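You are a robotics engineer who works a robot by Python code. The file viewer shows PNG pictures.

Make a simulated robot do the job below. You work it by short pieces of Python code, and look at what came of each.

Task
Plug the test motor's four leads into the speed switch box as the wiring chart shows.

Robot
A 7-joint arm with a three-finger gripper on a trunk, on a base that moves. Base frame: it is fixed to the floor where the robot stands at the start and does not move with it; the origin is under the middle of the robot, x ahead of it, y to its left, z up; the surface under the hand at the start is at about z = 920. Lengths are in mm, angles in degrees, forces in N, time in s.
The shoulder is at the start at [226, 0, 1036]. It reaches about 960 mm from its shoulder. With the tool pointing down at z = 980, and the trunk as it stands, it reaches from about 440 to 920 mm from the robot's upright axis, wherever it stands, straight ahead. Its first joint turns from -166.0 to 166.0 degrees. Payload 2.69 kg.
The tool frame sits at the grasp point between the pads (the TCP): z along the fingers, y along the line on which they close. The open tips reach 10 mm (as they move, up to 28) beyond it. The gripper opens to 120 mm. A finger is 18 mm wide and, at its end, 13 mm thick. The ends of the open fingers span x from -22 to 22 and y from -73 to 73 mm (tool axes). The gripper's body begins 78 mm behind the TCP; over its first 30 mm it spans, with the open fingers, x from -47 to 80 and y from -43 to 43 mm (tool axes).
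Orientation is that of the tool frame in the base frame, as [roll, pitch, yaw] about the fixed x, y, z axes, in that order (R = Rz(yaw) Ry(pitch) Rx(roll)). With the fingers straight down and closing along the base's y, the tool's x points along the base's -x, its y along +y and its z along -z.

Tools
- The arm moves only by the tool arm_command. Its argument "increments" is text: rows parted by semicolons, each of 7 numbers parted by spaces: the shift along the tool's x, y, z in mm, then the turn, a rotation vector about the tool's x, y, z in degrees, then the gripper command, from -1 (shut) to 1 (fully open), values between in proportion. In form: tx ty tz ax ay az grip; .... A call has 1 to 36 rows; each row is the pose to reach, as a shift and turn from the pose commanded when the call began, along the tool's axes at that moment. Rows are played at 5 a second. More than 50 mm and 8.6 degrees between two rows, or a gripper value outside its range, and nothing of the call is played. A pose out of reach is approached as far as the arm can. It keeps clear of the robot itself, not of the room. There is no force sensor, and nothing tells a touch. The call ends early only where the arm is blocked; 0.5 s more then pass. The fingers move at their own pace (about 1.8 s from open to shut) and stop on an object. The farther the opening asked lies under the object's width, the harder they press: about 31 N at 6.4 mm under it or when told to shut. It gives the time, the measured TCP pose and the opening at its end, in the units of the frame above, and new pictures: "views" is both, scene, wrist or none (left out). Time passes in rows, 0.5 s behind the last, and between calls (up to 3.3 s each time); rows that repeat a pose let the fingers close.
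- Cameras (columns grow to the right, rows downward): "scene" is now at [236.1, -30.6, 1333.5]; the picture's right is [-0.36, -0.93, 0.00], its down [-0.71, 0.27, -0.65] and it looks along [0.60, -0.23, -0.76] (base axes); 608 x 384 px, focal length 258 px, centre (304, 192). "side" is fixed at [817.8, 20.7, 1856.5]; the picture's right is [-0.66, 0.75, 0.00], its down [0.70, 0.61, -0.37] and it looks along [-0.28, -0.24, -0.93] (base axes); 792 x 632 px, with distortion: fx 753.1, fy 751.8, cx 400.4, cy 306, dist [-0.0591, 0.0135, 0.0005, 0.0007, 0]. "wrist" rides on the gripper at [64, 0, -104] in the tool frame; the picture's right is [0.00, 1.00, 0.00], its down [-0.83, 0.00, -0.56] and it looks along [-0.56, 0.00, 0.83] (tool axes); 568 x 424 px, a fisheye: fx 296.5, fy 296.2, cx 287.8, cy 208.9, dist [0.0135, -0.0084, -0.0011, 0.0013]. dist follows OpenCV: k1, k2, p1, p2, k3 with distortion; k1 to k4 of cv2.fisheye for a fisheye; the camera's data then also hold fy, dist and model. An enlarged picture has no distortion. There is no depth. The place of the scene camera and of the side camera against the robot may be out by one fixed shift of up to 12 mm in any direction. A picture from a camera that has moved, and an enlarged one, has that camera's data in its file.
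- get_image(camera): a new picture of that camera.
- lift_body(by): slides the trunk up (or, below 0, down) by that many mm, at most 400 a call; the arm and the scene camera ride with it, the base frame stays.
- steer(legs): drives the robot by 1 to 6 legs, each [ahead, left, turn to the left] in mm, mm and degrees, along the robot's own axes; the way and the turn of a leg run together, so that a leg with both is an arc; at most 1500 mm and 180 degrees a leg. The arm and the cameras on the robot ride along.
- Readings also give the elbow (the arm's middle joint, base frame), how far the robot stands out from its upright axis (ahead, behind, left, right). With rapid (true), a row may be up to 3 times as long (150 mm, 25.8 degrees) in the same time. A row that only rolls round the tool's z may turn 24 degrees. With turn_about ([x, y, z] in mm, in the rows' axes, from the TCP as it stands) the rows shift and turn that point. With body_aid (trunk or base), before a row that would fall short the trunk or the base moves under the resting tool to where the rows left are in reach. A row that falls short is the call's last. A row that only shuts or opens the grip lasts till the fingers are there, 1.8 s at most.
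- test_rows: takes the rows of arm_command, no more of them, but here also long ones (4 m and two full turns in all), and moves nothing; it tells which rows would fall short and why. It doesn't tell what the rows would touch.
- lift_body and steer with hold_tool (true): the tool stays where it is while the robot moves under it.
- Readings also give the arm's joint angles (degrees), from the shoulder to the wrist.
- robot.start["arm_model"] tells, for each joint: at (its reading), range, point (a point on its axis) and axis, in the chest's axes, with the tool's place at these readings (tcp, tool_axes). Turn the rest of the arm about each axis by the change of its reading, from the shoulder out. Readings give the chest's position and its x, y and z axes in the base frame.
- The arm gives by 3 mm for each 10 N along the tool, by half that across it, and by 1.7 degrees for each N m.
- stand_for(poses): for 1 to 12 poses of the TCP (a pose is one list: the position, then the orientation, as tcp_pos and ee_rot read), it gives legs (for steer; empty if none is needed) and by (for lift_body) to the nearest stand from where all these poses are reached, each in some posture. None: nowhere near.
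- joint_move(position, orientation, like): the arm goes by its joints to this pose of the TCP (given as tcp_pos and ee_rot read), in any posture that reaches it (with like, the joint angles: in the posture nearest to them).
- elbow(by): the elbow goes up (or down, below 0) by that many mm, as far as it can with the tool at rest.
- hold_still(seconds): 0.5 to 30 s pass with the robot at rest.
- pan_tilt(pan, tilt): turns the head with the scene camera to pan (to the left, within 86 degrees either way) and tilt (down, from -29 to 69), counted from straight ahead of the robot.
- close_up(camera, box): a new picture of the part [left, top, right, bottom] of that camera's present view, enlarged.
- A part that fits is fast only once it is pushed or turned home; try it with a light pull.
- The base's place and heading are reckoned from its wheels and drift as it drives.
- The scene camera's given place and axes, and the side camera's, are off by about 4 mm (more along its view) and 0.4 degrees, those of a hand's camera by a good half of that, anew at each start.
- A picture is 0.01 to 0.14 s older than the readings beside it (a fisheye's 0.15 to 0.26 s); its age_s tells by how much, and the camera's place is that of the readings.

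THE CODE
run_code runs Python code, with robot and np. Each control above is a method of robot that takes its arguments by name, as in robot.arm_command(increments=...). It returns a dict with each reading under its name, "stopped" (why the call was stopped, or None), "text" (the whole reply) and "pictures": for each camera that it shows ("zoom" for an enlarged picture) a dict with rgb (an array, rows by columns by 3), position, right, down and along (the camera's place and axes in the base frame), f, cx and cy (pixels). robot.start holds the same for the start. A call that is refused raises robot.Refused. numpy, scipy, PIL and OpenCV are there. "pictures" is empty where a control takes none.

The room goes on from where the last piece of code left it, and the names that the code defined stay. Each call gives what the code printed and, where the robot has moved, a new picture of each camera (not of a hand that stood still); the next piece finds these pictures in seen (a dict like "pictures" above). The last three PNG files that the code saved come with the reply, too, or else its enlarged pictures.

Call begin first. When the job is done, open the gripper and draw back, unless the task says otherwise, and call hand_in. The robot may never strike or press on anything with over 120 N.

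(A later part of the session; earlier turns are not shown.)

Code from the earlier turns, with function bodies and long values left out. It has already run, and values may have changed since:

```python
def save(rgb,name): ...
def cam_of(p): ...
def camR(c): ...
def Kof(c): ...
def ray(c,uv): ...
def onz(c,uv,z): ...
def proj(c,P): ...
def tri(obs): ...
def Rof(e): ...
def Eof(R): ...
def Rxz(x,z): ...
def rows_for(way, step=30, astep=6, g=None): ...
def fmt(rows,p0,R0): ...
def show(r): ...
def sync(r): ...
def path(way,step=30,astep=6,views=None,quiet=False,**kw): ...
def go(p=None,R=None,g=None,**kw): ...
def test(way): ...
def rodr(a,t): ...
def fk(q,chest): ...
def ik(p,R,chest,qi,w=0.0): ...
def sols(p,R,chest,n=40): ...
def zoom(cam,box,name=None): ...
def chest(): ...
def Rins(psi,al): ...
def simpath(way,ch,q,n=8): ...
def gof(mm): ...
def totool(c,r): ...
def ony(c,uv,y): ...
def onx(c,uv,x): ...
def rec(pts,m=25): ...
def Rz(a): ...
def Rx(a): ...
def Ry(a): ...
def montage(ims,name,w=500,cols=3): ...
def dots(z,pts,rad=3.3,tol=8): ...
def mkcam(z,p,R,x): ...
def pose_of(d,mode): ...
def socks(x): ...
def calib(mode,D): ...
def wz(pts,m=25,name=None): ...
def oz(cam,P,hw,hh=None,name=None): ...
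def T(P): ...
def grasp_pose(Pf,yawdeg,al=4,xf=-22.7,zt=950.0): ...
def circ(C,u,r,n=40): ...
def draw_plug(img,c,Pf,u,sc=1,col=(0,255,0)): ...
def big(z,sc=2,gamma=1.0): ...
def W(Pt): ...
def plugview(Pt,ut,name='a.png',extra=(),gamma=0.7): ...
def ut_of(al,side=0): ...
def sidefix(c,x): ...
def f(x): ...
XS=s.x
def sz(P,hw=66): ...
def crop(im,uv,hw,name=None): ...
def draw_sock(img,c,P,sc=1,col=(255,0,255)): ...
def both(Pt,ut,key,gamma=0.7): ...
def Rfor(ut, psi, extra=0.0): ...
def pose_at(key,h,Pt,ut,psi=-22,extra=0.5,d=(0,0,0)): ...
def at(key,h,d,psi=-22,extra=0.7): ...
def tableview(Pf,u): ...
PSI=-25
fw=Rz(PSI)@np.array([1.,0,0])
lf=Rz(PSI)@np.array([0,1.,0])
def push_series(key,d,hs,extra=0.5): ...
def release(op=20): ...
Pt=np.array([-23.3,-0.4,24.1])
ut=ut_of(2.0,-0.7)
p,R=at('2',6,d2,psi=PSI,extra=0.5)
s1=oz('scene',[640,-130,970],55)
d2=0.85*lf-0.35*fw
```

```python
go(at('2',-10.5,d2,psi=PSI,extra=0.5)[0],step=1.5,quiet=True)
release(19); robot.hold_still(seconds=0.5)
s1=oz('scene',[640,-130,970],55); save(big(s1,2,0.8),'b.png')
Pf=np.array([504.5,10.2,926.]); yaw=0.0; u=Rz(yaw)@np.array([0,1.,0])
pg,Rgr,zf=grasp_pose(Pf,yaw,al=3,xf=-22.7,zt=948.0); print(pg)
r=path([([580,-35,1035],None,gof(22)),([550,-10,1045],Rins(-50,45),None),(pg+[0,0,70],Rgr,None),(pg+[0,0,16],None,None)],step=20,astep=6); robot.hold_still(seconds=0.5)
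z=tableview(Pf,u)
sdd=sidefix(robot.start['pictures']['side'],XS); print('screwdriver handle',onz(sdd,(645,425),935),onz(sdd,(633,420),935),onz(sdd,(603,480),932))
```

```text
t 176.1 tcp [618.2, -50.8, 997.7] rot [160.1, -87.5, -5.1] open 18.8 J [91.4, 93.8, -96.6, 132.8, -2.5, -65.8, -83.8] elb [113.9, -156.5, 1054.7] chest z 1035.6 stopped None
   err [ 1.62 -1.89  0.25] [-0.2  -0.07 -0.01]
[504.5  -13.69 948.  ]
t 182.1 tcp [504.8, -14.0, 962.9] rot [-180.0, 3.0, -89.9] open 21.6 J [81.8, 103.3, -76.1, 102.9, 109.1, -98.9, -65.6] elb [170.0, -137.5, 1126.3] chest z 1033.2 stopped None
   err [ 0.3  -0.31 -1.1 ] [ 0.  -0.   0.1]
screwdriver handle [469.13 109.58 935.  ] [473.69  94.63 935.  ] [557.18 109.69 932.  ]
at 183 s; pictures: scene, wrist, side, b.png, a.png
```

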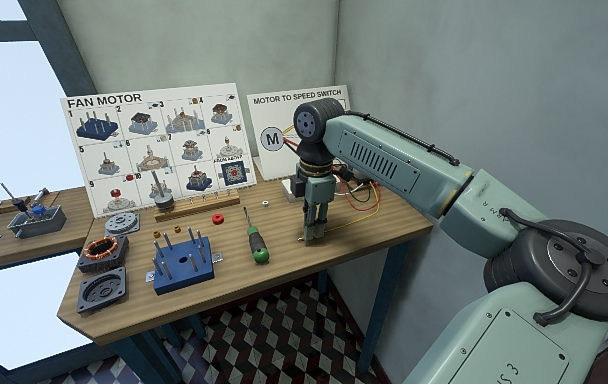

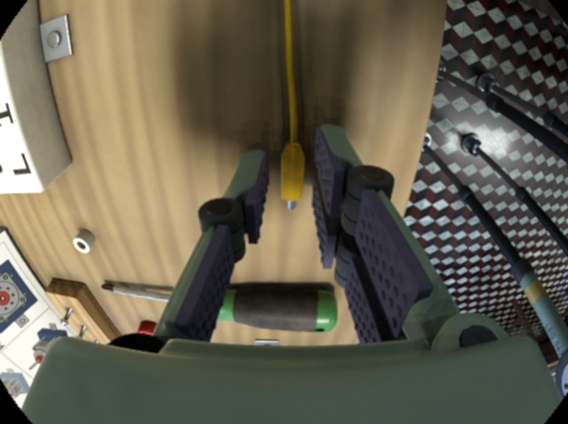

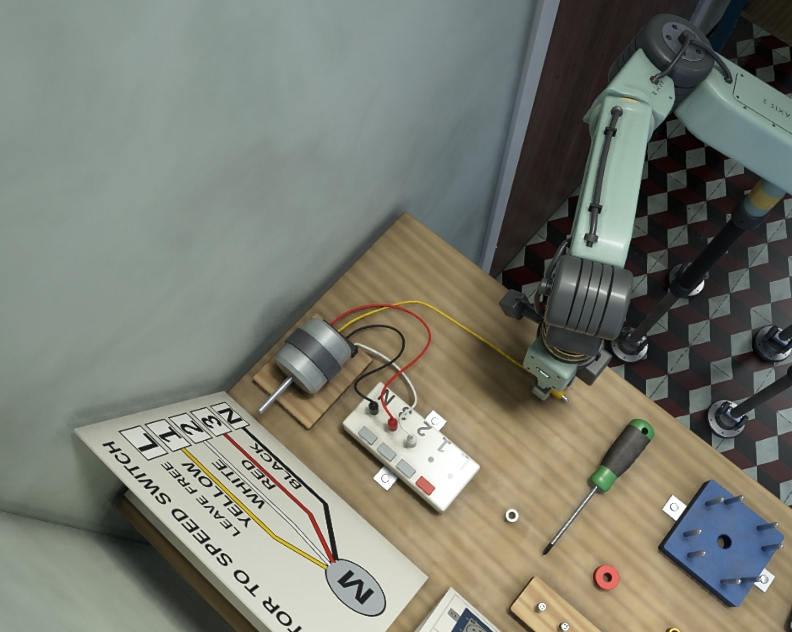

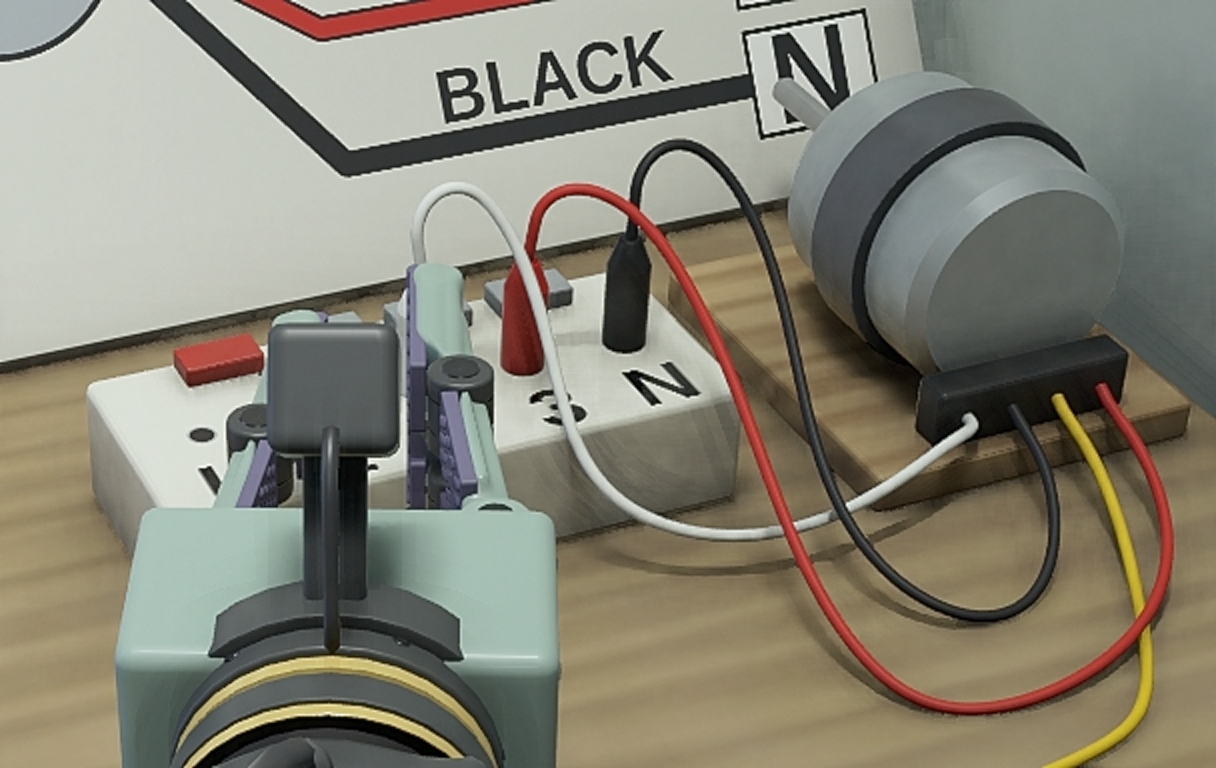

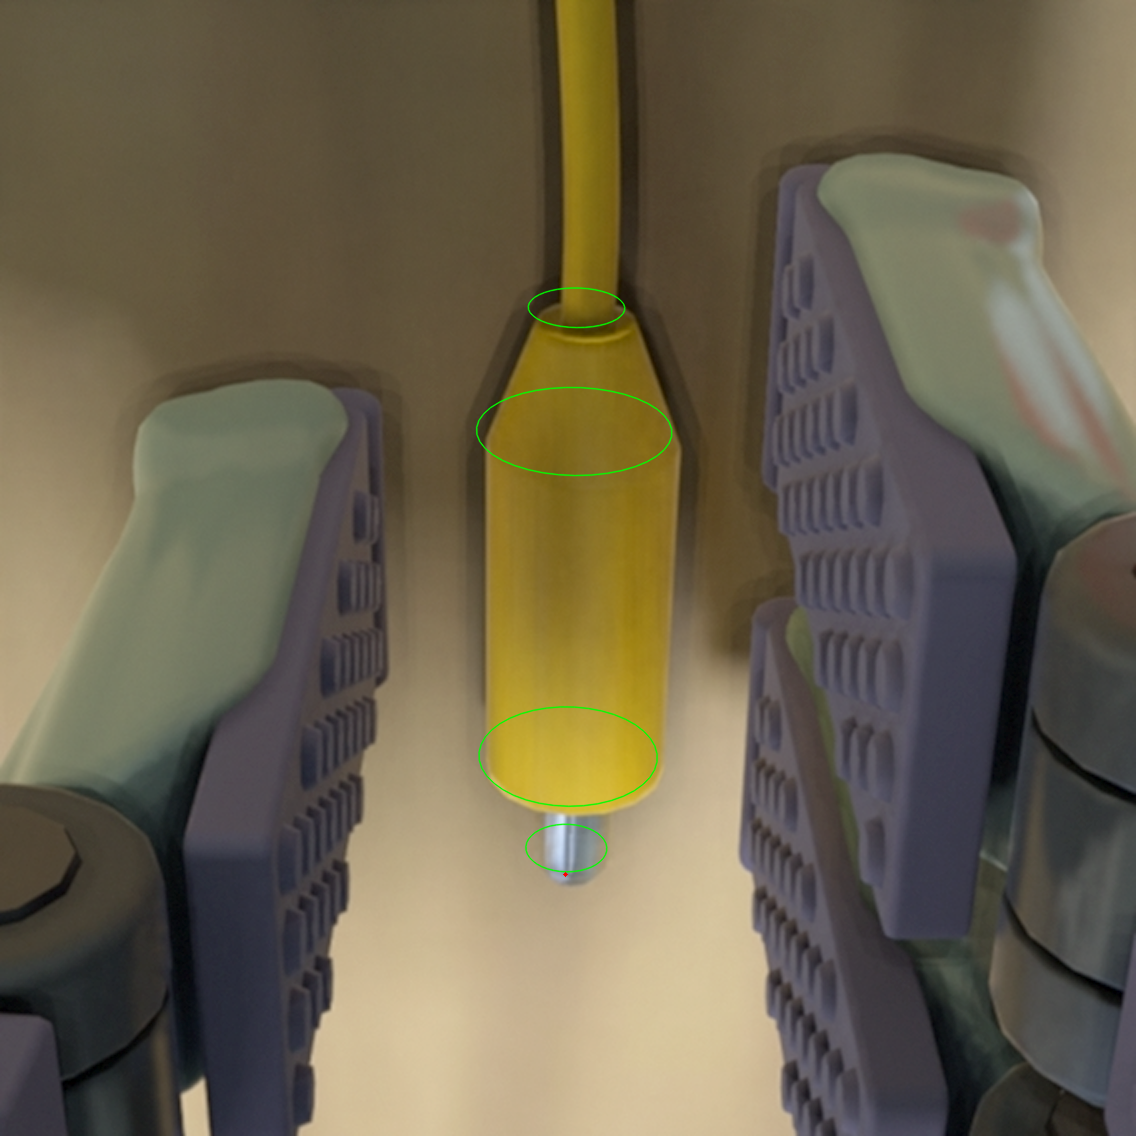

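```python
Pf=Pf+0.65*u+0.45*Rgr[:,1]; yaw=yaw-0.4
pg,Rgr,zf=grasp_pose(Pf,yaw,al=3,xf=-22.7,zt=947.9)
path([(pg+[0,0,4],Rgr,None)],step=3,quiet=True); go(pg,step=1)
r=path([(None,None,-1.0),(None,None,None),(None,None,None),(None,None,None)])
go(pg+[0,0,8],step=2,quiet=True); go(pg+[10,-10,40],step=8); r=robot.hold_still(seconds=0.5)
z=plugview(Pt,ut)
```

```text
t 185.1 tcp [504.2, -13.5, 948.4] rot [-179.9, 2.9, -90.4] open 21.6 J [82.0, 102.0, -77.1, 104.1, 107.7, -98.0, -64.8] elb [167.6, -141.0, 1118.2] chest z 1033.3 stopped None
   err [ 0.32 -0.47  0.5 ] [-0.1  -0.1  -0.01]
t 186.7 tcp [503.7, -14.5, 948.3] rot [180.0, 2.9, -90.4] open 12.2 J [82.0, 102.0, -77.1, 104.1, 107.6, -98.0, -64.7] elb [167.6, -141.0, 1118.2] chest z 1033.3 stopped None
   err [-0.18 -1.47  0.4 ] [-0.1  0.  -0. ]
t 189.2 tcp [513.8, -23.1, 987.0] rot [180.0, 2.9, -90.4] open 12.2 J [80.4, 104.4, -74.8, 98.8, 109.6, -101.2, -67.1] elb [177.6, -134.7, 1137.6] chest z 1037.5 stopped None
   err [-0.08 -0.07 -0.9 ] [-0.1  0.  -0. ]
at 190 s; pictures: scene, wrist, side, a.png
```

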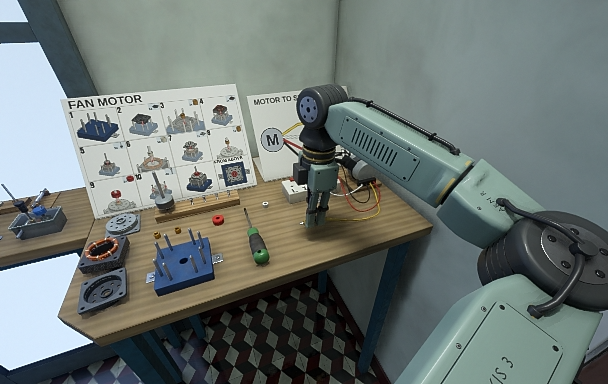

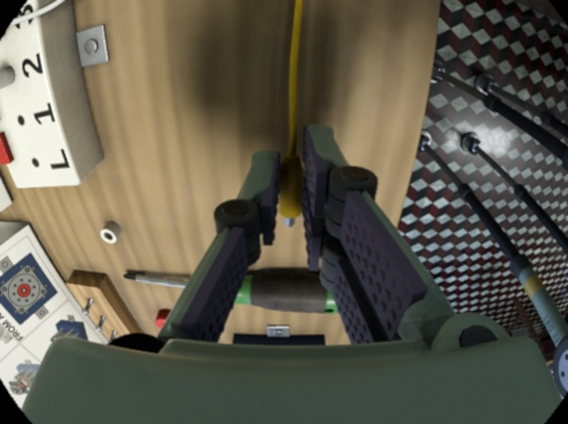

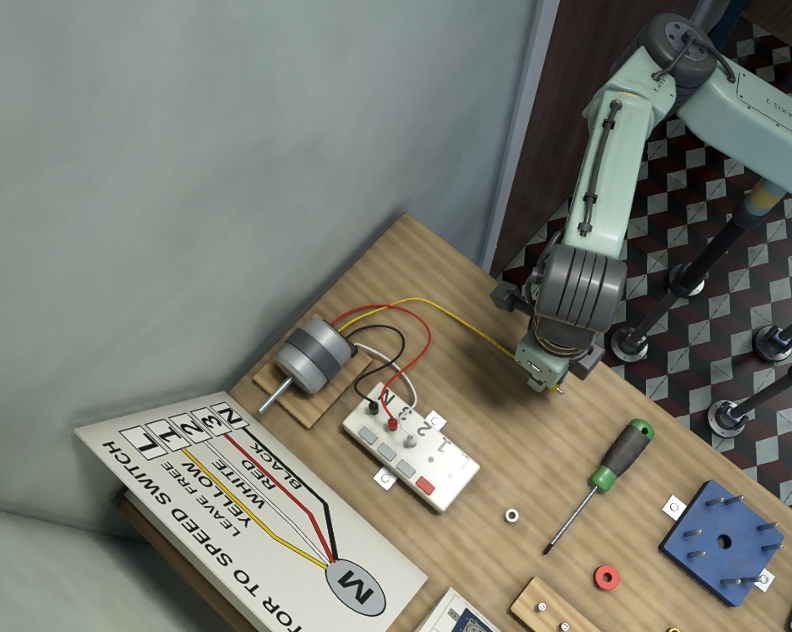

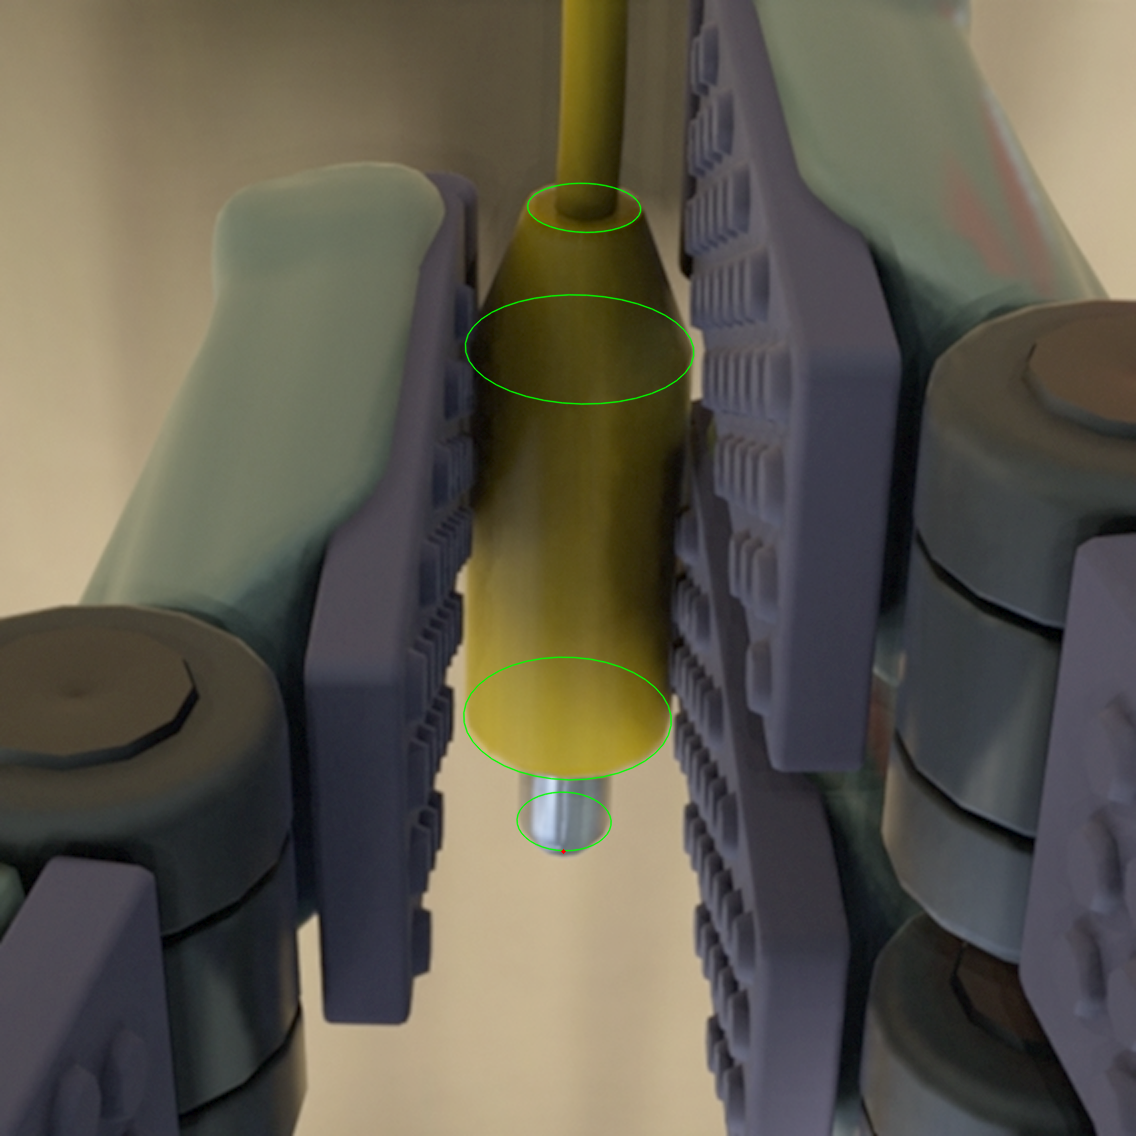

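```python
Pt=np.array([-23.2,-0.4,24.4]); ut=ut_of(2.0,-0.7); PSI=-21
fw=Rz(PSI)@np.array([1.,0,0]); lf=Rz(PSI)@np.array([0,1.,0])
d1=0.8*lf
p,R=at('1',6,d1,psi=PSI,extra=0.5)
r=path([([550,-40,1002],None,None),([585,-50,1012],Rins(-52,45),None),([615,-48,1008],R,None)],step=10,astep=4)
s1=oz('scene',[640,-130,970],55); save(big(s1,2,0.8),'c.png')
r=path([(p+[0,0,6]-10*fw,None,None),(p,None,None)],step=5)
robot.hold_still(seconds=0.5)
z,s=both(Pt,ut,'1')
```

```text
t 197.1 tcp [614.5, -48.2, 1008.6] rot [166.2, -87.3, -7.5] open 12.2 J [94.2, 93.3, -94.9, 133.1, -1.4, -59.7, -85.3] elb [94.0, -159.6, 1055.7] chest z 1039.3 stopped None
   err [-0.5 -0.2  0.6] [ 0.1   0.09 -0.32]
t 199.6 tcp [655.5, -53.0, 995.5] rot [167.9, -87.3, -9.1] open 12.2 J [88.3, 91.8, -96.1, 125.8, -2.7, -58.4, -85.2] elb [129.0, -156.7, 1045.2] chest z 1039.2 stopped None
   err [-0.69 -0.52 -0.36] [ 0.18  0.08 -0.22]
at 202 s; pictures: scene, wrist, side, c.png, a.png, b.png
```

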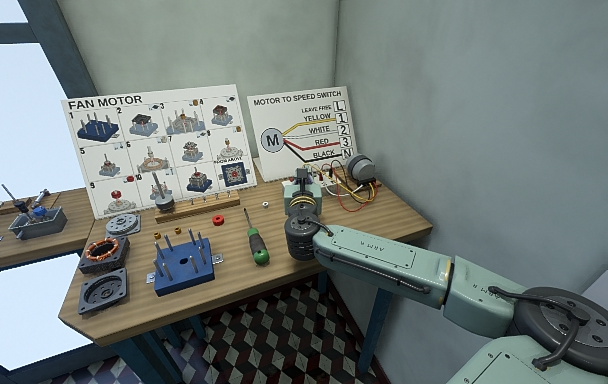

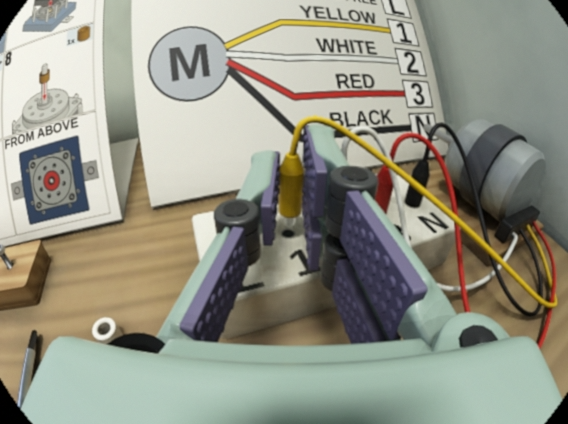

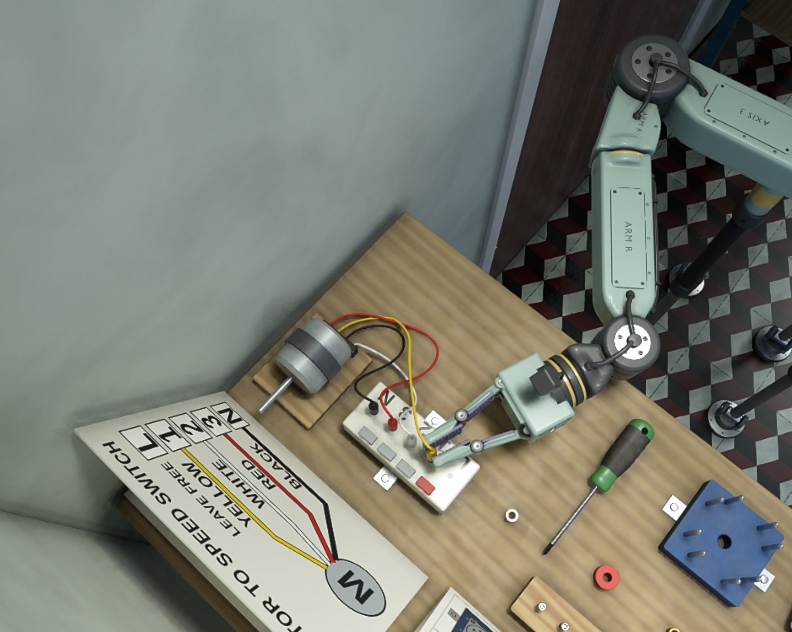

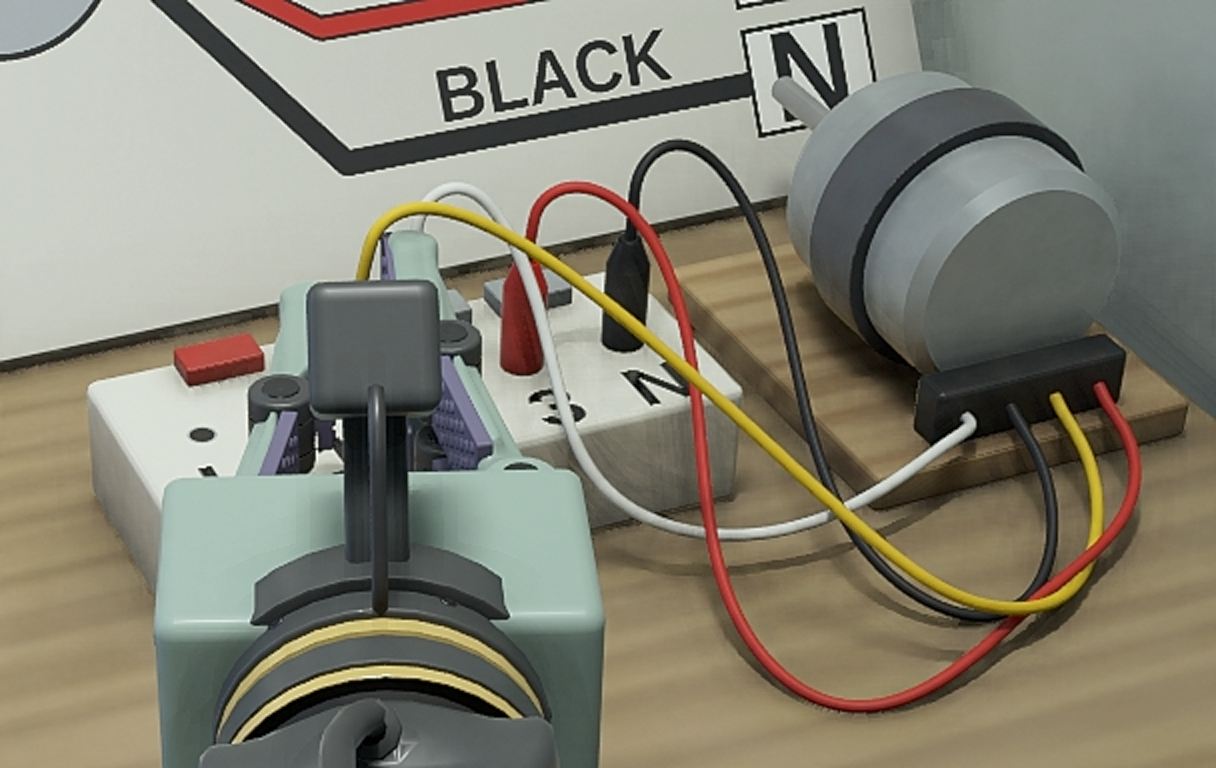

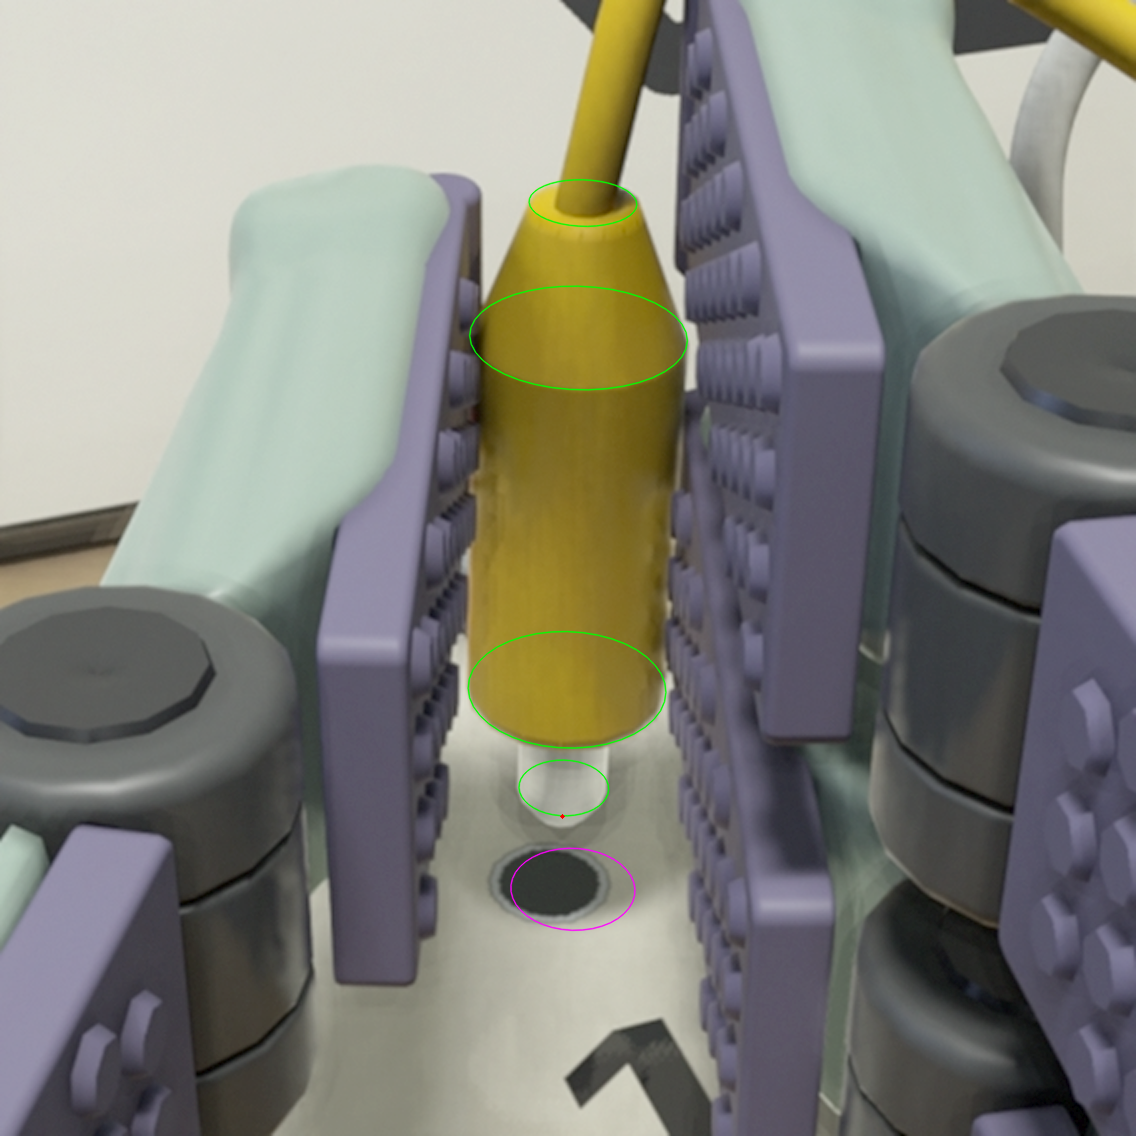

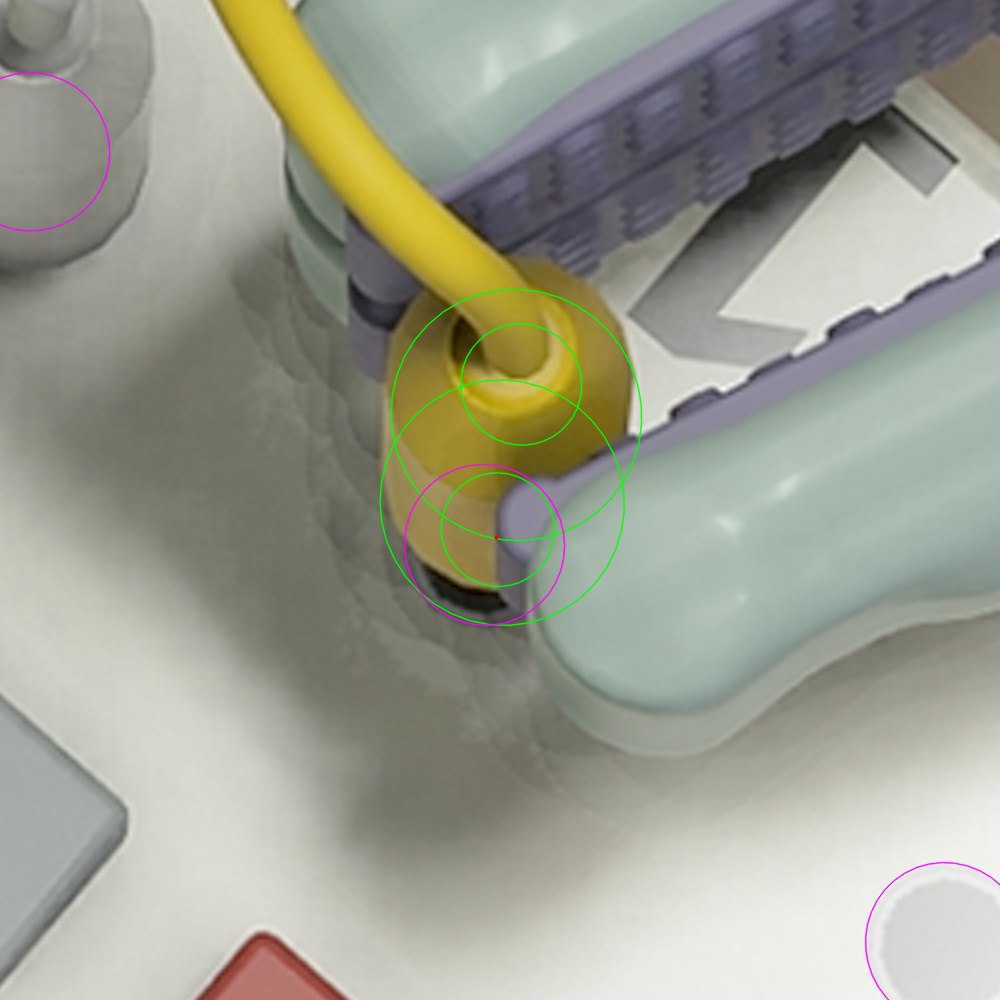

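```python
d1=1.5*lf+0.9*fw
p,R=at('1',2.5,d1,psi=PSI,extra=0.0)
go(p,R,step=1.5); robot.hold_still(seconds=0.5)
z,s=both(Pt,ut,'1')
```

```text
t 206.5 tcp [656.5, -52.3, 992.4] rot [165.5, -87.8, -6.7] open 12.2 J [88.0, 91.0, -96.6, 125.6, -4.2, -58.6, -84.9] elb [132.1, -157.5, 1039.0] chest z 1039.2 stopped None
   err [-0.5  -0.26  0.25] [ 0.19  0.07 -0.22]
at 207 s; pictures: scene, wrist, side, a.png, b.png
```

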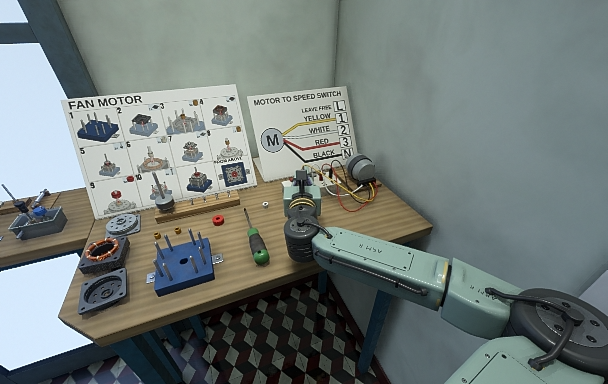

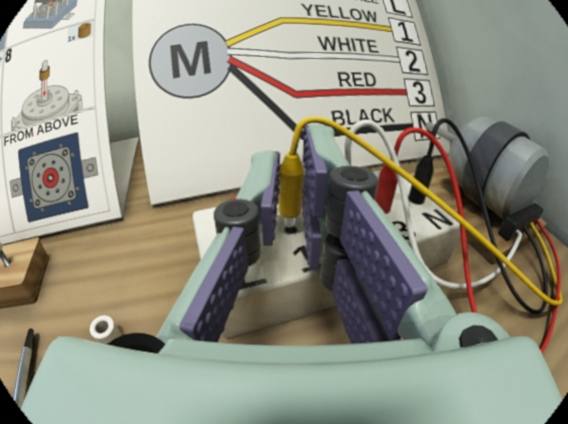

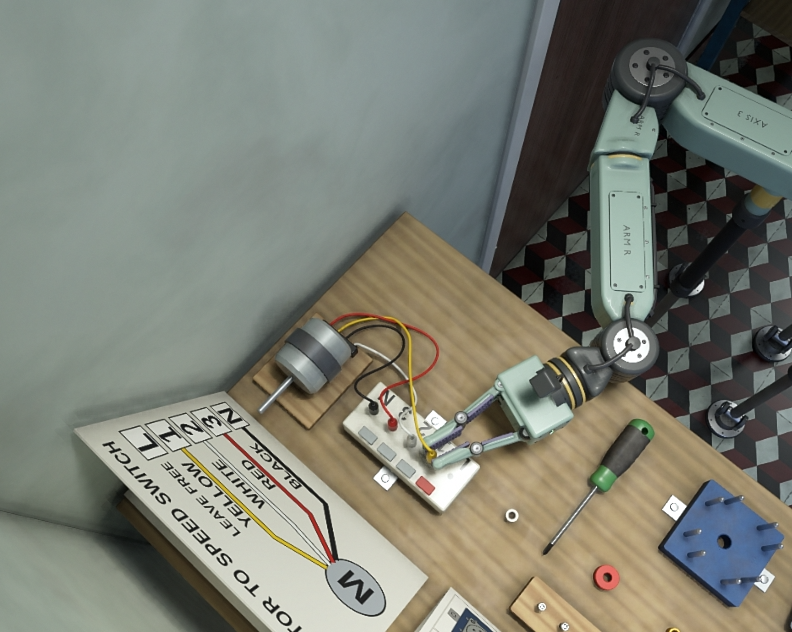

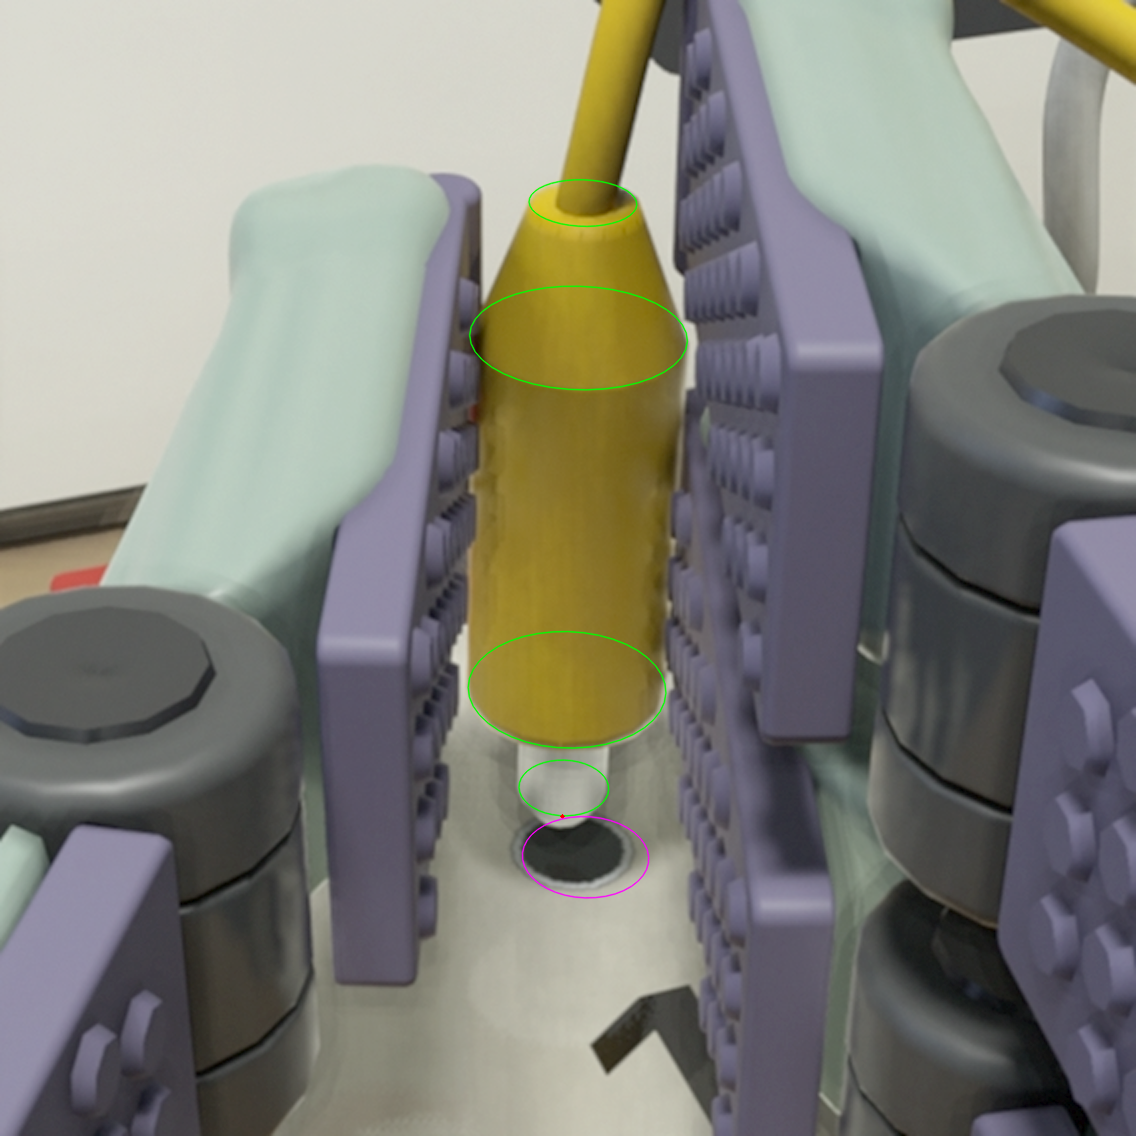

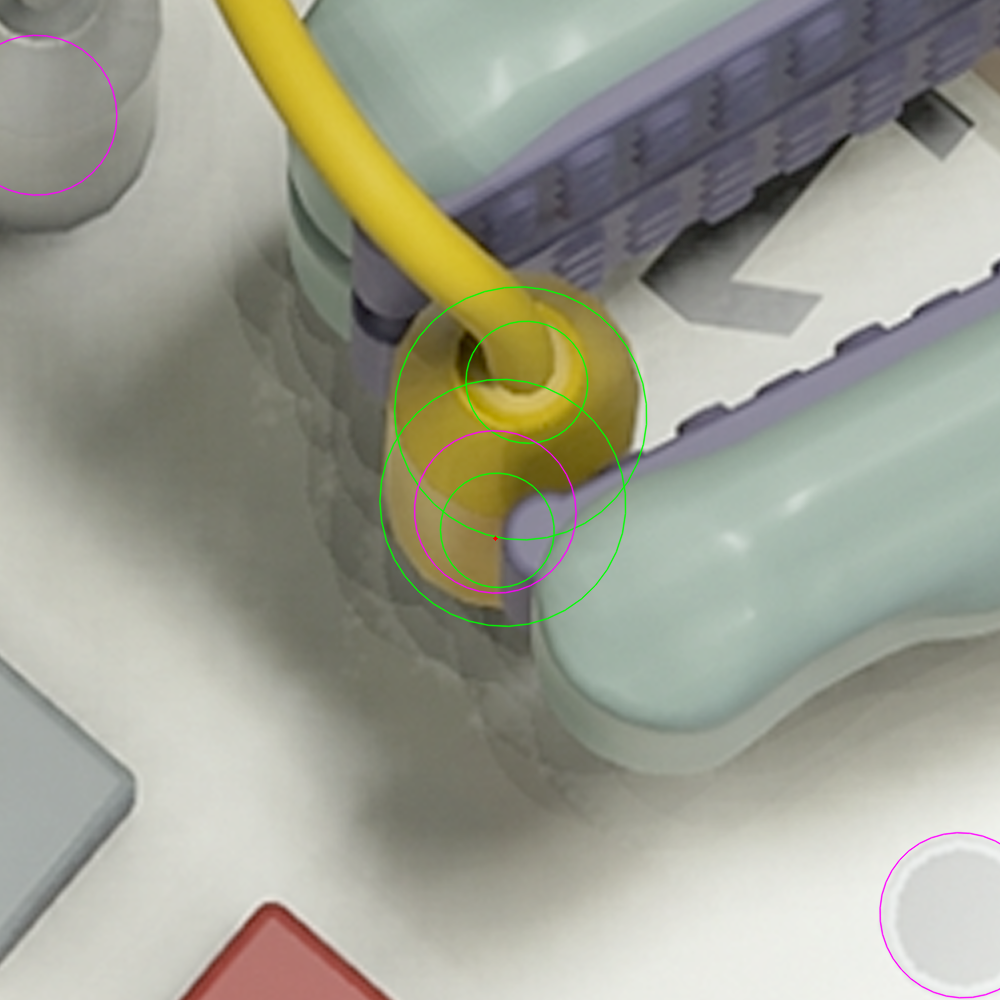

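```python
d1=0.85*lf+0.9*fw
path([(at('1',2,d1,psi=PSI,extra=0)[0],R,None),(None,None,None),(at('1',-6,d1,psi=PSI,extra=0)[0],R,None)],step=1); robot.hold_still(seconds=0.5)
z,s=both(Pt,ut,'1')
```

```text
t 209.3 tcp [656.6, -52.9, 986.0] rot [161.8, -88.1, -2.8] open 12.2 J [88.1, 90.0, -97.5, 125.5, -6.0, -58.5, -84.6] elb [134.1, -159.3, 1034.3] chest z 1039.3 stopped None
   err [-0.17 -0.25  2.35] [ 0.03 -0.22 -0.01]
at 210 s; pictures: scene, wrist, side, a.png, b.png
```

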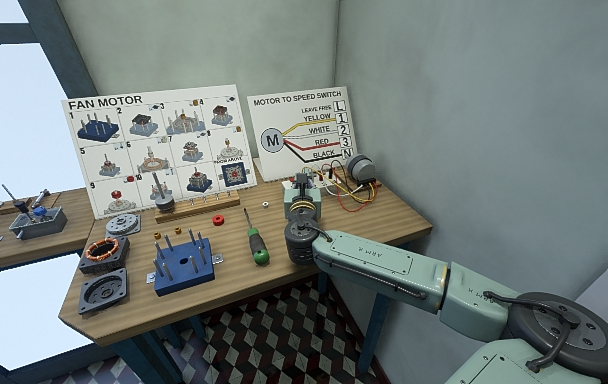

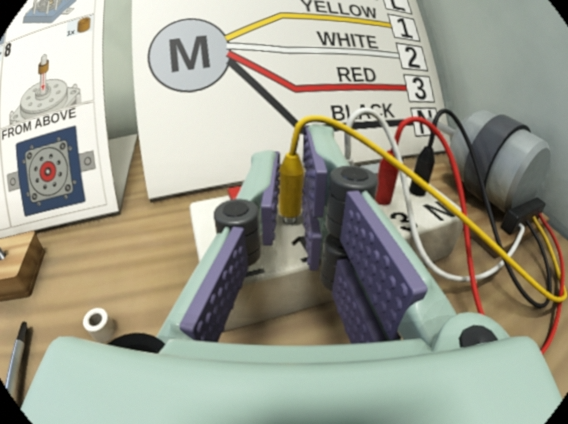

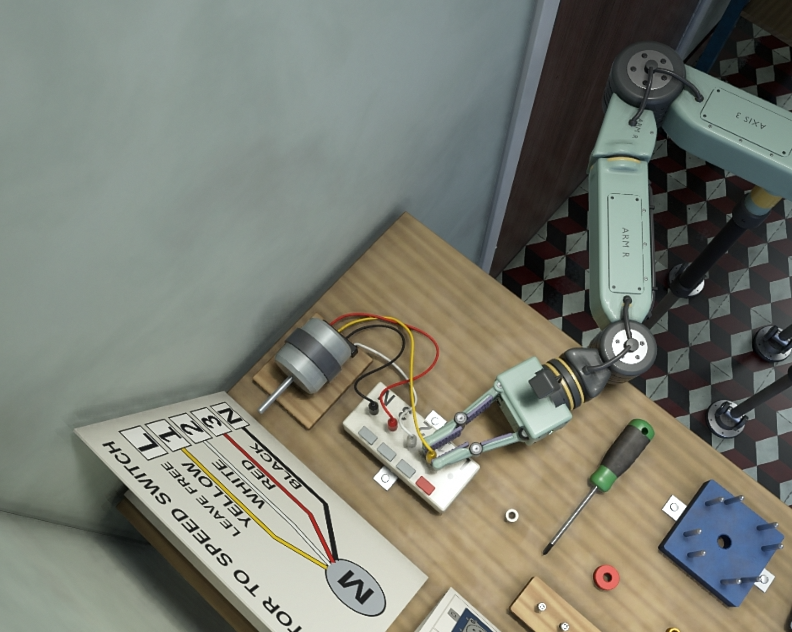

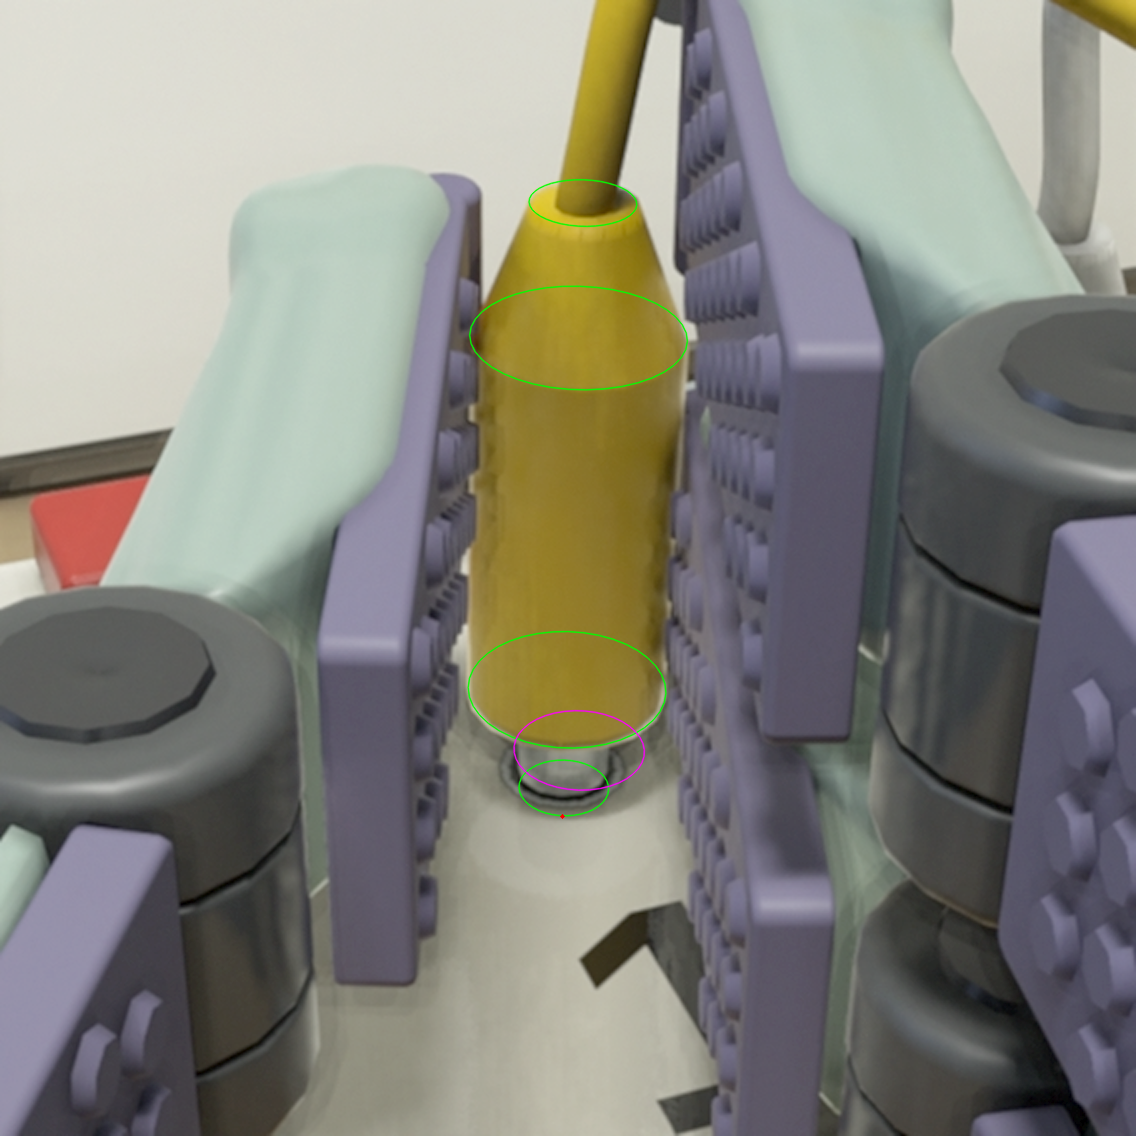

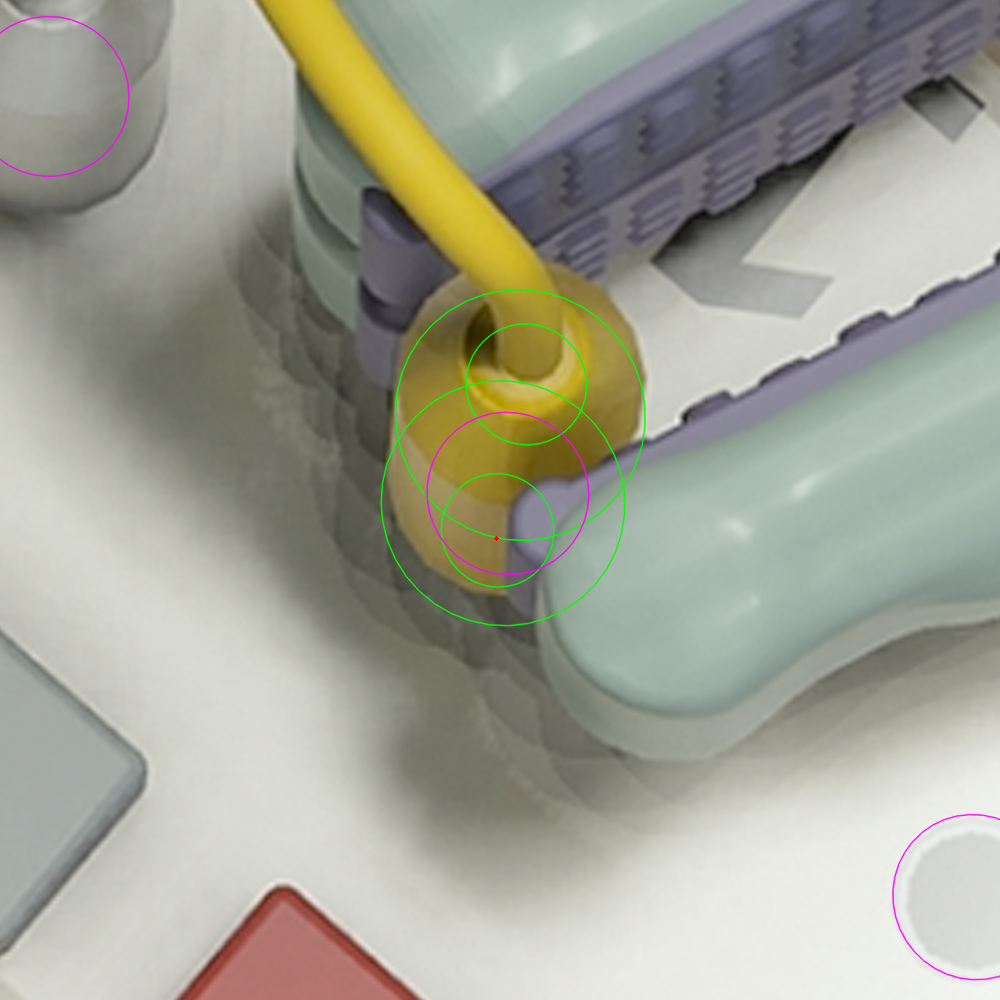

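```python
ims=push_series('1',d1,[-14,-17,-8,-16],extra=0.3)
```

```text
t 211.8 tcp [656.4, -52.8, 979.4] rot [158.9, -88.2, 0.0] open 12.2 J [88.1, 89.1, -98.2, 125.3, -7.4, -58.6, -84.3] elb [133.4, -156.5, 1029.1] chest z 1037.3 stopped None
   err [-0.54 -0.09  3.62] [-0.07 -0.32 -0.11]
t 213.1 tcp [656.2, -52.7, 979.2] rot [151.4, -88.6, 7.6] open 12.2 J [88.1, 88.8, -98.4, 125.2, -8.1, -58.6, -84.2] elb [132.9, -157.0, 1023.9] chest z 1037.5 stopped None
   err [-0.74  0.01  6.42] [-0.25 -0.73 -0.01]
t 215.6 tcp [656.7, -52.9, 979.7] rot [166.1, -87.6, -7.2] open 12.2 J [88.1, 89.8, -97.9, 125.4, -5.9, -58.5, -84.6] elb [132.0, -157.7, 1033.9] chest z 1038.8 stopped None
   err [-0.24 -0.19 -2.08] [ 0.23  0.26 -0.12]
t 218.0 tcp [656.3, -52.7, 979.3] rot [154.9, -88.5, 3.8] open 12.2 J [88.1, 88.9, -98.3, 125.2, -7.7, -58.6, -84.3] elb [131.4, -155.6, 1025.9] chest z 1038.3 stopped None
   err [-0.64  0.01  5.52] [-0.17 -0.62 -0.31]
at 219 s; pictures: scene, wrist, side, a.png
```

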